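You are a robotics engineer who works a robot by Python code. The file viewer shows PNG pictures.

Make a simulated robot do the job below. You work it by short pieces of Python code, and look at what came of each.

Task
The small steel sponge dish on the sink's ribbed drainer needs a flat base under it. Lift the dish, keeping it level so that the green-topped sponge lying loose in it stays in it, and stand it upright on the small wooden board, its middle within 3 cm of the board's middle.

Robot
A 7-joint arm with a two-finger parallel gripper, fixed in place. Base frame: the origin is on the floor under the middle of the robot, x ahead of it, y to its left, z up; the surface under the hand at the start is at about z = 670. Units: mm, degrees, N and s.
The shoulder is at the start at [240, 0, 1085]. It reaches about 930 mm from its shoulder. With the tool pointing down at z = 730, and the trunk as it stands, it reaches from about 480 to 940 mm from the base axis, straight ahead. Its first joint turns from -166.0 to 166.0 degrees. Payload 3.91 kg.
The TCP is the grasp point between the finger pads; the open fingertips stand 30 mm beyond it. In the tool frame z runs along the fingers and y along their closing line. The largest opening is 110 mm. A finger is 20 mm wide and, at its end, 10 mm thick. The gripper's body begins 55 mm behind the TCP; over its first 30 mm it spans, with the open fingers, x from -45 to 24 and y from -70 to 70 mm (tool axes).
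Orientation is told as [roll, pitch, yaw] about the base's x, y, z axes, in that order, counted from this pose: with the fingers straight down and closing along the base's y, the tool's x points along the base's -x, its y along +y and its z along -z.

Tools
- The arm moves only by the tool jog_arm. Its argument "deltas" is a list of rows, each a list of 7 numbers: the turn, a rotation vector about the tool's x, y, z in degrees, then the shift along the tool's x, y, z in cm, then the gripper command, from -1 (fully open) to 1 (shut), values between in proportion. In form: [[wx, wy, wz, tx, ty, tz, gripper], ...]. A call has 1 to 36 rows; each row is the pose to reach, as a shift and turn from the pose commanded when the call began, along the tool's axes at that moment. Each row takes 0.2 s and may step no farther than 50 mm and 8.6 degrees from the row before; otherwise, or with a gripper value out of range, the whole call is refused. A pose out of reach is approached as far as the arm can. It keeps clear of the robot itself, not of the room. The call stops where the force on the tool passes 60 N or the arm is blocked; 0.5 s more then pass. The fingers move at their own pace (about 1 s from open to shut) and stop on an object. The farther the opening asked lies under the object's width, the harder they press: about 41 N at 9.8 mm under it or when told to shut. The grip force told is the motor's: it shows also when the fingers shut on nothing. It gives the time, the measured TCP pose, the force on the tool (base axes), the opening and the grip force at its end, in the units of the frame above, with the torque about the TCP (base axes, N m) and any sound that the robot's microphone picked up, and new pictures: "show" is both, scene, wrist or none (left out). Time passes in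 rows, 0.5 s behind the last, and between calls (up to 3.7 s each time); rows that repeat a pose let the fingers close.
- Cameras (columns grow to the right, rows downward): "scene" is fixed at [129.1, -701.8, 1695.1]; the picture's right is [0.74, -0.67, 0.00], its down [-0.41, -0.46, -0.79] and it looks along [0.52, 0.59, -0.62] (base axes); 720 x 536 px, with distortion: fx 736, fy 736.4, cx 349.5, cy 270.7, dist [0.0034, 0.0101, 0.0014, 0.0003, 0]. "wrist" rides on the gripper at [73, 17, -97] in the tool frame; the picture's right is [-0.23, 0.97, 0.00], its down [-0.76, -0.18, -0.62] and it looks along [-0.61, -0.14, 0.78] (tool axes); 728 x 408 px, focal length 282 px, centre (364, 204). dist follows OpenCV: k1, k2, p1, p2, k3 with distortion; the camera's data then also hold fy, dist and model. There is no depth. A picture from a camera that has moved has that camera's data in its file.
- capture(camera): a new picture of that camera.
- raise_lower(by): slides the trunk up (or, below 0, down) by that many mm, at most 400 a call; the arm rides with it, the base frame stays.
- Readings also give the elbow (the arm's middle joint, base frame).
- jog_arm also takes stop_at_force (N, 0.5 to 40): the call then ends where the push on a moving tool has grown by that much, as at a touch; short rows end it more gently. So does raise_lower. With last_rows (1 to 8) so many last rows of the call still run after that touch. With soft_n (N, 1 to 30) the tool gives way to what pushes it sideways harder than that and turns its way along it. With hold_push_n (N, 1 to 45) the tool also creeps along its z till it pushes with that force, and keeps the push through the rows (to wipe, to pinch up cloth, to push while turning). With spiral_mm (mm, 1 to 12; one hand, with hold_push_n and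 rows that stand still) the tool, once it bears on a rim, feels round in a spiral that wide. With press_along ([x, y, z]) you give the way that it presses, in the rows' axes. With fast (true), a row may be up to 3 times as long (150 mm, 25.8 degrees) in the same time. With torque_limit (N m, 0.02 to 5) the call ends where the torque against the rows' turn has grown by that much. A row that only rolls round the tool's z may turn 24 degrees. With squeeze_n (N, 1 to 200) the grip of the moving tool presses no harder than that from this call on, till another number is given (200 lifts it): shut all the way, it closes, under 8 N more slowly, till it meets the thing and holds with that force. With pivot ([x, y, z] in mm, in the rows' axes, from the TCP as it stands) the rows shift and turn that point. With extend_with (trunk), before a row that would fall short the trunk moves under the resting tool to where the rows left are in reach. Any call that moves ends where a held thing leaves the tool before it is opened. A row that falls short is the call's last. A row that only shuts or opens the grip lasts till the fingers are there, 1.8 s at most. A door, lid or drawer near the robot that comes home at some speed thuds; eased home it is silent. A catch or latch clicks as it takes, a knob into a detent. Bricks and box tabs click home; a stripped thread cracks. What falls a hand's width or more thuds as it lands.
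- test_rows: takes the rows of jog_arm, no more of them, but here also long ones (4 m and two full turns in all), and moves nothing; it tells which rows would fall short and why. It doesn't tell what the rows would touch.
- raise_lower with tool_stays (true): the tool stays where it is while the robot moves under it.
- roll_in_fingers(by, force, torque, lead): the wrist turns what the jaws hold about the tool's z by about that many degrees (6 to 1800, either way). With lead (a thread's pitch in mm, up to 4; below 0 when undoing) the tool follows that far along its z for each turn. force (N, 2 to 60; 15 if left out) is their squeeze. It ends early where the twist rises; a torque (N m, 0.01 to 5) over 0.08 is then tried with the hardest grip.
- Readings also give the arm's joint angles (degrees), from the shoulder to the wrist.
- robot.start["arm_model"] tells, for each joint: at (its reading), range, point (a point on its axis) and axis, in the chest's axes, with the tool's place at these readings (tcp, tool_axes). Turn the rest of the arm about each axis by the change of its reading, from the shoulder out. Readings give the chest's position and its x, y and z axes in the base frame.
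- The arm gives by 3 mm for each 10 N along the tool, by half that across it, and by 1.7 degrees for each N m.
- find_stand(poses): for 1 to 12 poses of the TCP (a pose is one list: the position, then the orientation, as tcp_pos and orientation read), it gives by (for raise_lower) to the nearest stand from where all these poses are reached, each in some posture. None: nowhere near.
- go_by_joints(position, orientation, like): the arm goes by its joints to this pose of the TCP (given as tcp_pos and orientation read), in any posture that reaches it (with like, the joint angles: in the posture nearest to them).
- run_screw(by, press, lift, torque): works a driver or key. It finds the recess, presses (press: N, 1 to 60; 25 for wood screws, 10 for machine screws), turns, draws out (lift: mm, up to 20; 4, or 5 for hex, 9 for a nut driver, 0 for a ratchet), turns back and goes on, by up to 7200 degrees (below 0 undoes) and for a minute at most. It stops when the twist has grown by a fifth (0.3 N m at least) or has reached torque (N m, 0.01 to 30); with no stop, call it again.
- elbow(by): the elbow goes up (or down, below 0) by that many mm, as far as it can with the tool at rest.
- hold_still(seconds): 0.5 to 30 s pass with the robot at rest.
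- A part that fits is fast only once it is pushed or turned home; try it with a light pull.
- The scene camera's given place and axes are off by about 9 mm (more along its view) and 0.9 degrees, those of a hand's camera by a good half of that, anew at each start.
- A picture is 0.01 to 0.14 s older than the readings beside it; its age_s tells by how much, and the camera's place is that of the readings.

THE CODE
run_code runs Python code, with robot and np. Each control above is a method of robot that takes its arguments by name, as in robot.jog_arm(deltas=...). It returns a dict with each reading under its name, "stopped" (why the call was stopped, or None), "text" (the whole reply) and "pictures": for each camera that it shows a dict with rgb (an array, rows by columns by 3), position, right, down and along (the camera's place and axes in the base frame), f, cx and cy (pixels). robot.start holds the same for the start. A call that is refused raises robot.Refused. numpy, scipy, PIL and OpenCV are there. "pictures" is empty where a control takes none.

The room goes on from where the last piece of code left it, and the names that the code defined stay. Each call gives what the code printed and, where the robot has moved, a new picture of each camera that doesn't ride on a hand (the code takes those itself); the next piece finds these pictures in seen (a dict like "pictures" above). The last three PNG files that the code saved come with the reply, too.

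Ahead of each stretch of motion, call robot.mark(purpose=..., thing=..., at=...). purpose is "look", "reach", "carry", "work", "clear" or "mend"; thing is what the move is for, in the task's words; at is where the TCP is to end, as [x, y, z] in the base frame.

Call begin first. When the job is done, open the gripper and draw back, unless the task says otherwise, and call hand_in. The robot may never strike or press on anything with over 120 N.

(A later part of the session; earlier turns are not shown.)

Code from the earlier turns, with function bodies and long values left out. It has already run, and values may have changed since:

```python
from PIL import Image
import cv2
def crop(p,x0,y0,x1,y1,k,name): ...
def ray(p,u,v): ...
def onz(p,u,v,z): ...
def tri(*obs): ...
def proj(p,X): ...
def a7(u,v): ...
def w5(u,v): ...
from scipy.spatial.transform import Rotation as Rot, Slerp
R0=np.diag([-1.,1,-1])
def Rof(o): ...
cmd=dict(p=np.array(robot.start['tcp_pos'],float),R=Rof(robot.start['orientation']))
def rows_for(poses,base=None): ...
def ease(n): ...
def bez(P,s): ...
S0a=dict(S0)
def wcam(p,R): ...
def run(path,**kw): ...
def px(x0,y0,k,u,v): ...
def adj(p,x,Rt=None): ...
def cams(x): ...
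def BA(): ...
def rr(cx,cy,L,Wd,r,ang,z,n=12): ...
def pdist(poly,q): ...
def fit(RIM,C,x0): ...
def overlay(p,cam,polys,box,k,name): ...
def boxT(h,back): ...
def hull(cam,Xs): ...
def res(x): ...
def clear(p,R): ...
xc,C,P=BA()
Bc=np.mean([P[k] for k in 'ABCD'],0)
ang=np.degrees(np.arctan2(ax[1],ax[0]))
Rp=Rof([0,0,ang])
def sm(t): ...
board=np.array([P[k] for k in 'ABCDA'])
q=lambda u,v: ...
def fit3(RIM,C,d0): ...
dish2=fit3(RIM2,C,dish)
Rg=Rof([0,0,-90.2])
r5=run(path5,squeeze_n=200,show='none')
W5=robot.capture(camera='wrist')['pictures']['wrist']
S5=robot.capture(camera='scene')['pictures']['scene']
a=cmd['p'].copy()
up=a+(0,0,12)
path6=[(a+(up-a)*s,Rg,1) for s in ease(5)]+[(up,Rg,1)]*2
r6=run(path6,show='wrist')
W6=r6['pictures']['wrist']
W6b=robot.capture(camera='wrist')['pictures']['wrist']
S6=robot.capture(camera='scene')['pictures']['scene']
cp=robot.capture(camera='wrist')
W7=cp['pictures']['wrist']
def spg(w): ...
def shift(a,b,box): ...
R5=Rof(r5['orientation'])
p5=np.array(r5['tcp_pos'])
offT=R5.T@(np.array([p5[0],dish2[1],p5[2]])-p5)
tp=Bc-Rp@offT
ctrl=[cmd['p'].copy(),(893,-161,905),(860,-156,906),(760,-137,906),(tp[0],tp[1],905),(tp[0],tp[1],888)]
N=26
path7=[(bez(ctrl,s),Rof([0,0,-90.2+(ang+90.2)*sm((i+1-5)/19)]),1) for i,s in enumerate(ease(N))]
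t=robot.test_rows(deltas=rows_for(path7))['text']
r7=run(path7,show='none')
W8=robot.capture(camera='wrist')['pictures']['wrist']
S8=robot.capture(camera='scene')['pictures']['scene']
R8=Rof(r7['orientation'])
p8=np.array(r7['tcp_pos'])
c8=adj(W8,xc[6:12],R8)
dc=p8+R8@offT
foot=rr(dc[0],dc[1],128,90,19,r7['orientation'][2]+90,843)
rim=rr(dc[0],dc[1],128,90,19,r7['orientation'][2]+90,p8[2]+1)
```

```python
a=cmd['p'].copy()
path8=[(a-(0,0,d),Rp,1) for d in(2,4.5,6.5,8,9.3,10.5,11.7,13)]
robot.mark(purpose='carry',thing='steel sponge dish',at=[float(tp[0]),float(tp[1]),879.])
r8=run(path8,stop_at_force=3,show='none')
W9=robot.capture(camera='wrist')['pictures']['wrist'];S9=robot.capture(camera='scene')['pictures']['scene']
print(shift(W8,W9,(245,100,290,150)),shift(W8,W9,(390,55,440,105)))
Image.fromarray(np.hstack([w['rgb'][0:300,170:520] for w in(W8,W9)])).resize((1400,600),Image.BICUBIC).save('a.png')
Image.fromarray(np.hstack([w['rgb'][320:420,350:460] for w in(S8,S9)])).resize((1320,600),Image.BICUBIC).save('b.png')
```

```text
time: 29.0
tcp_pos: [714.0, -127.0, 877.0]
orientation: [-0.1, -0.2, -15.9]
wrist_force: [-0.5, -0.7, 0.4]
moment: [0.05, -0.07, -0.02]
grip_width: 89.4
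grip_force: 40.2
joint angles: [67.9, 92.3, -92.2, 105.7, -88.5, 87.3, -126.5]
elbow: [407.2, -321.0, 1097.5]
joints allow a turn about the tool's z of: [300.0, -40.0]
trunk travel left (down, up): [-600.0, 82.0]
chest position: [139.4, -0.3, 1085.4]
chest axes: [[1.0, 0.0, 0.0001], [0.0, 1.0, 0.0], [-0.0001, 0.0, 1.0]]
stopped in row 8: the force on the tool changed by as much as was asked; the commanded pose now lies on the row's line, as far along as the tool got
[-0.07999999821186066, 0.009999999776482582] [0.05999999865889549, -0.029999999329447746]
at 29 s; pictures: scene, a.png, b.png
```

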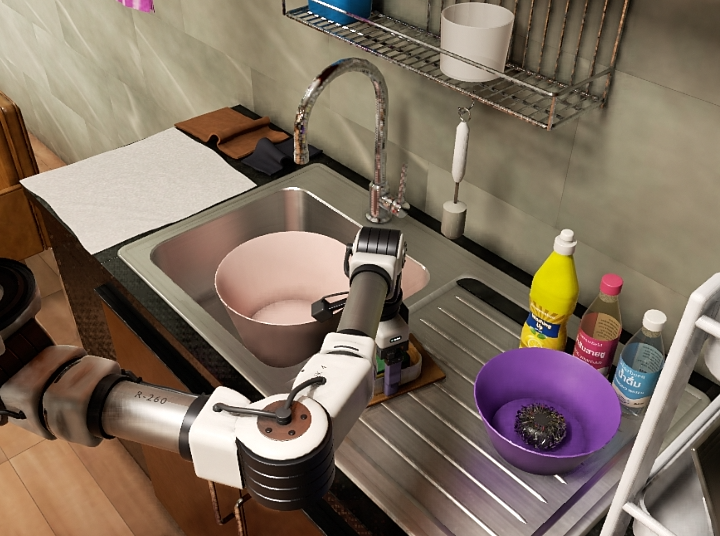

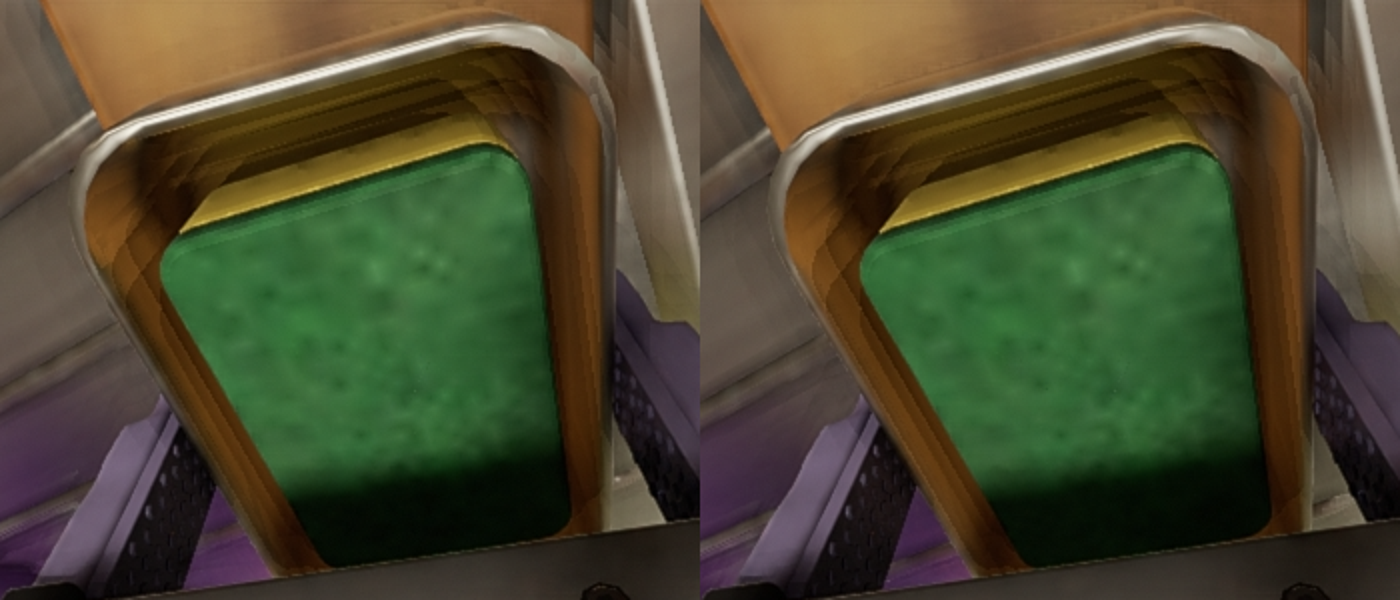

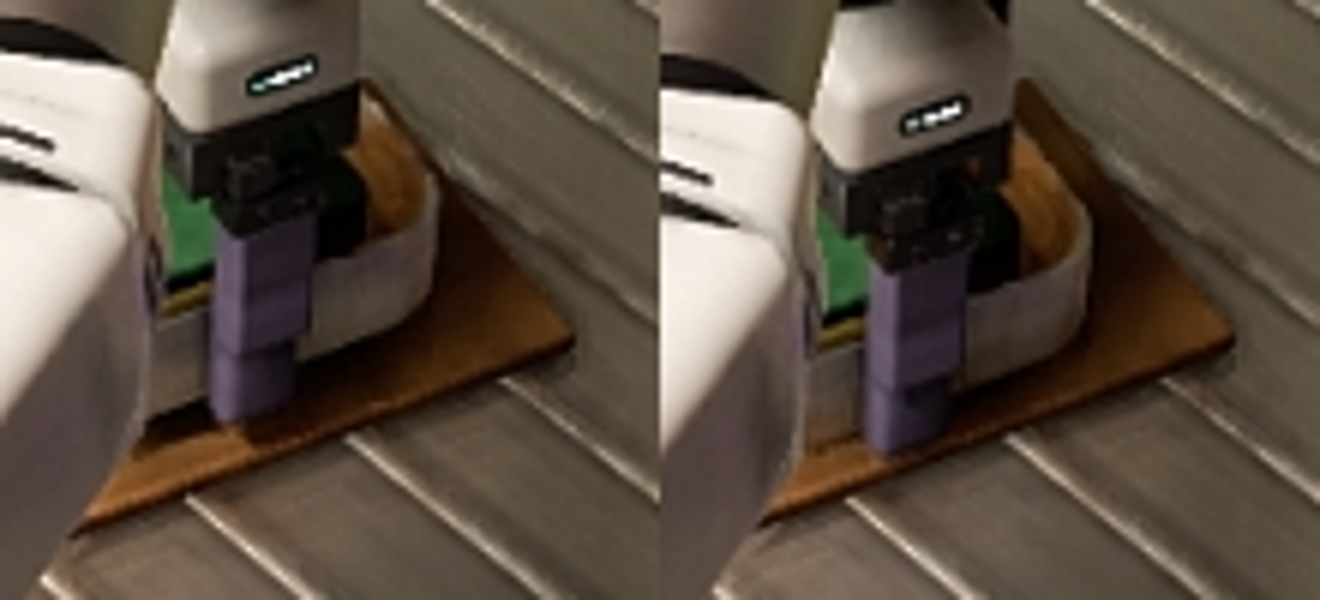

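```python
a=cmd['p'].copy();Rc=cmd['R'].copy();top=a+(0,0,150)
path9=[(a,Rc,-1)]+[(a+(top-a)*s,Rc,-1) for s in ease(10)]
print(robot.test_rows(deltas=rows_for(path9))['text'])
robot.mark(purpose='clear',thing='steel sponge dish',at=list(top))
r9=run(path9,show='none')
WF=robot.capture(camera='wrist')['pictures']['wrist'];SF=robot.capture(camera='scene')['pictures']['scene']
cF=adj(WF,xc[6:12],Rof(r9['orientation']))
rim=rr(Bc[0],Bc[1],128,90,19,ang+90,878)
overlay(WF,cF,[board,rim],(200,0,520,260),4,'a.png');overlay(SF,C['S'],[board,rim],(280,260,480,440),5,'b.png')
Image.fromarray(np.clip(3*np.abs(SF['rgb'].astype(int)-S0a['rgb']),0,255).astype(np.uint8)).save('c.png')
```

```text
every row is in reach
time: 32.0
tcp_pos: [716.8, -129.1, 1027.0]
orientation: [-0.1, -0.2, -15.9]
wrist_force: [0.1, 0.8, 0.5]
moment: [-0.01, 0.02, 0.02]
grip_width: 109.9
grip_force: 0.1
joint angles: [67.2, 103.0, -79.1, 100.6, -75.1, 98.1, -128.5]
elbow: [412.5, -308.7, 1174.3]
joints allow a turn about the tool's z of: [180.0, -40.0]
trunk travel left (down, up): [-600.0, 82.0]
chest position: [139.5, -0.3, 1085.4]
chest axes: [[1.0, 0.0, 0.0], [0.0, 1.0, 0.0], [0.0, 0.0, 1.0]]
at 32 s; pictures: scene, a.png, b.png, c.png
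```

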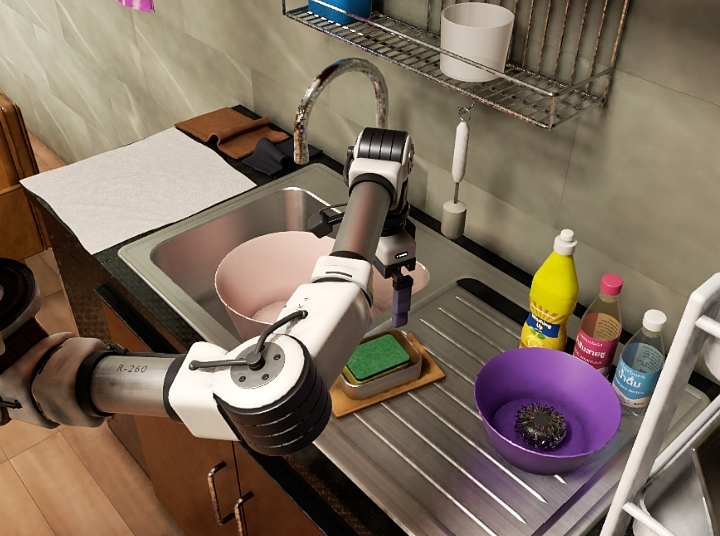

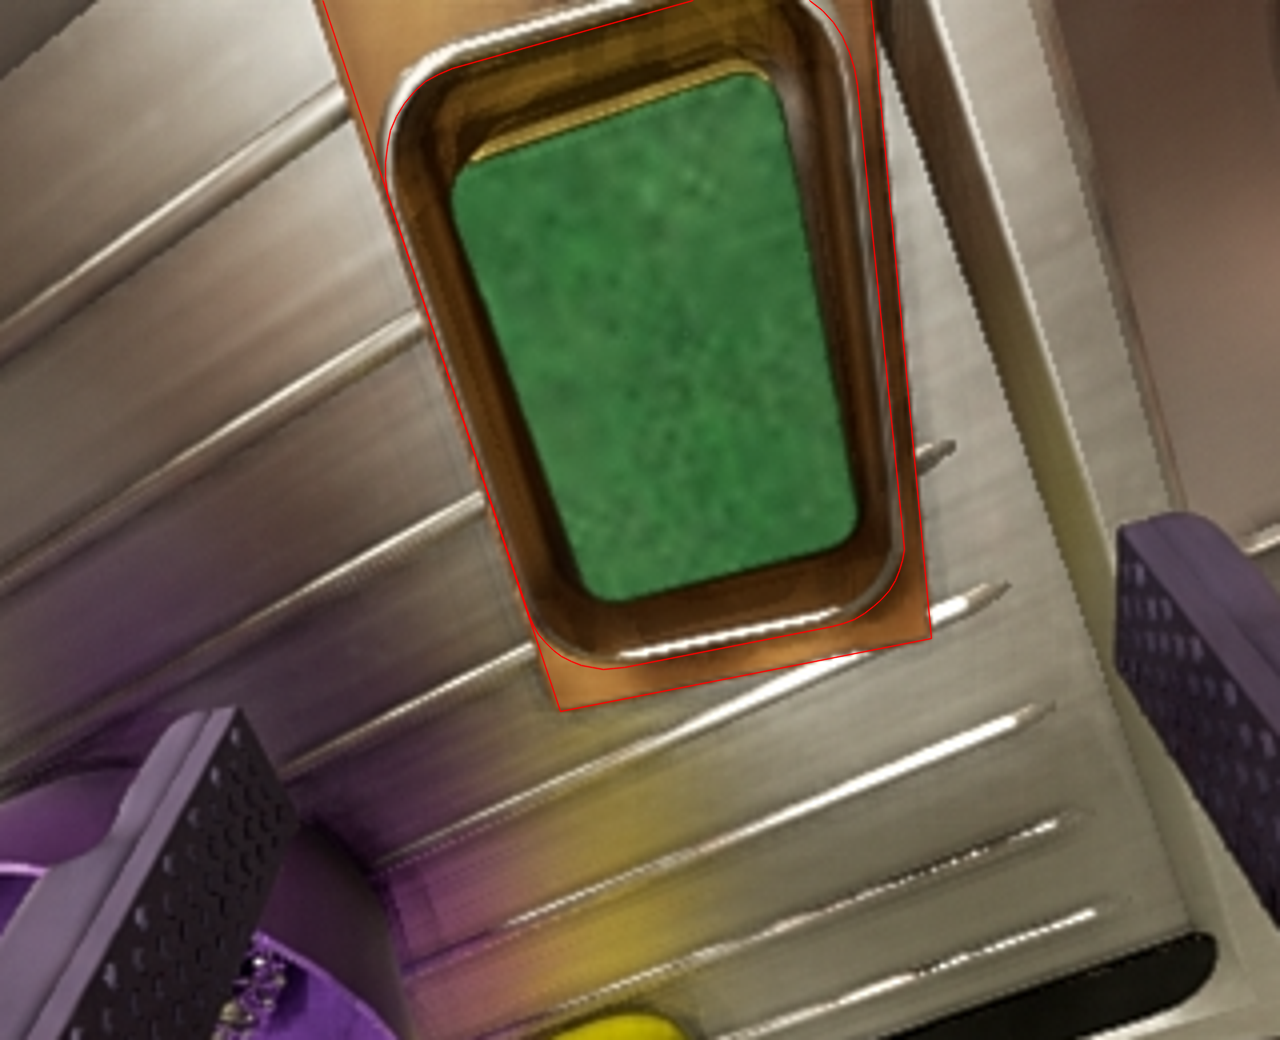

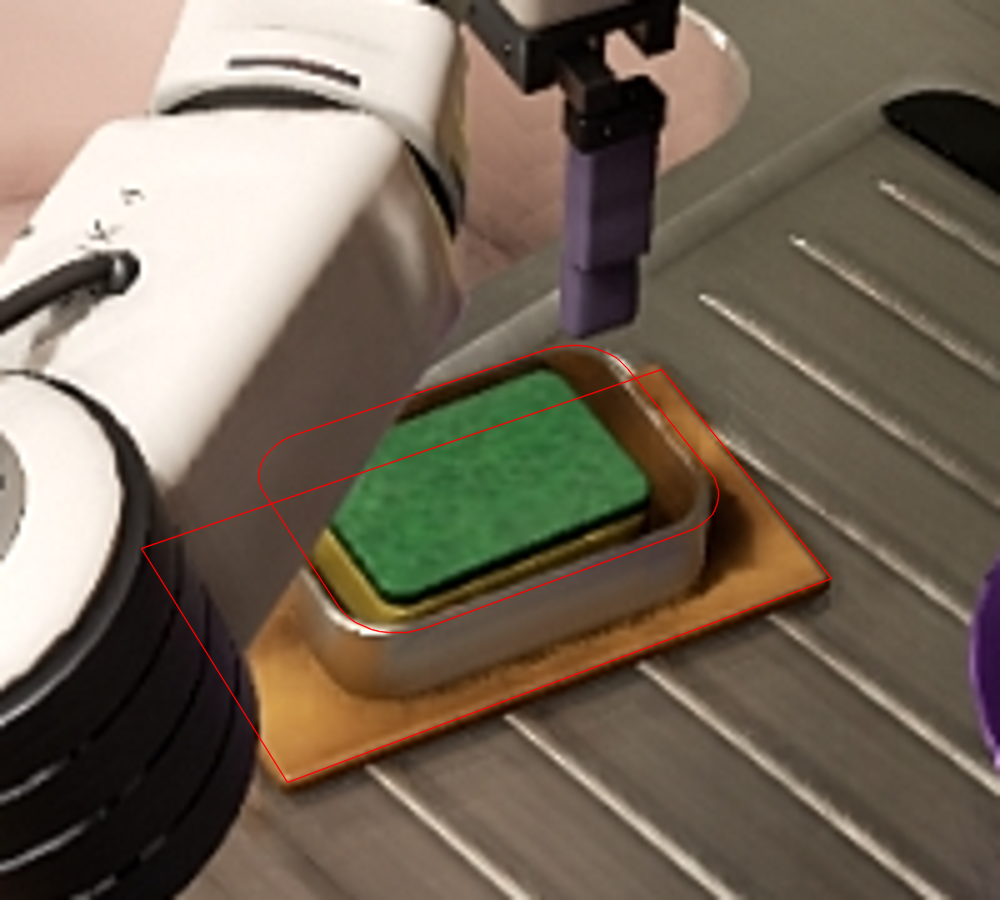

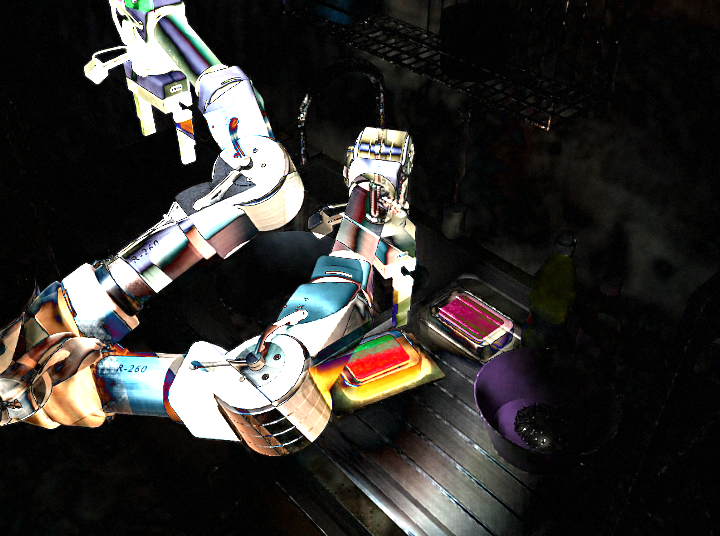

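Request:
hand_in()

```text
Handed in.
```

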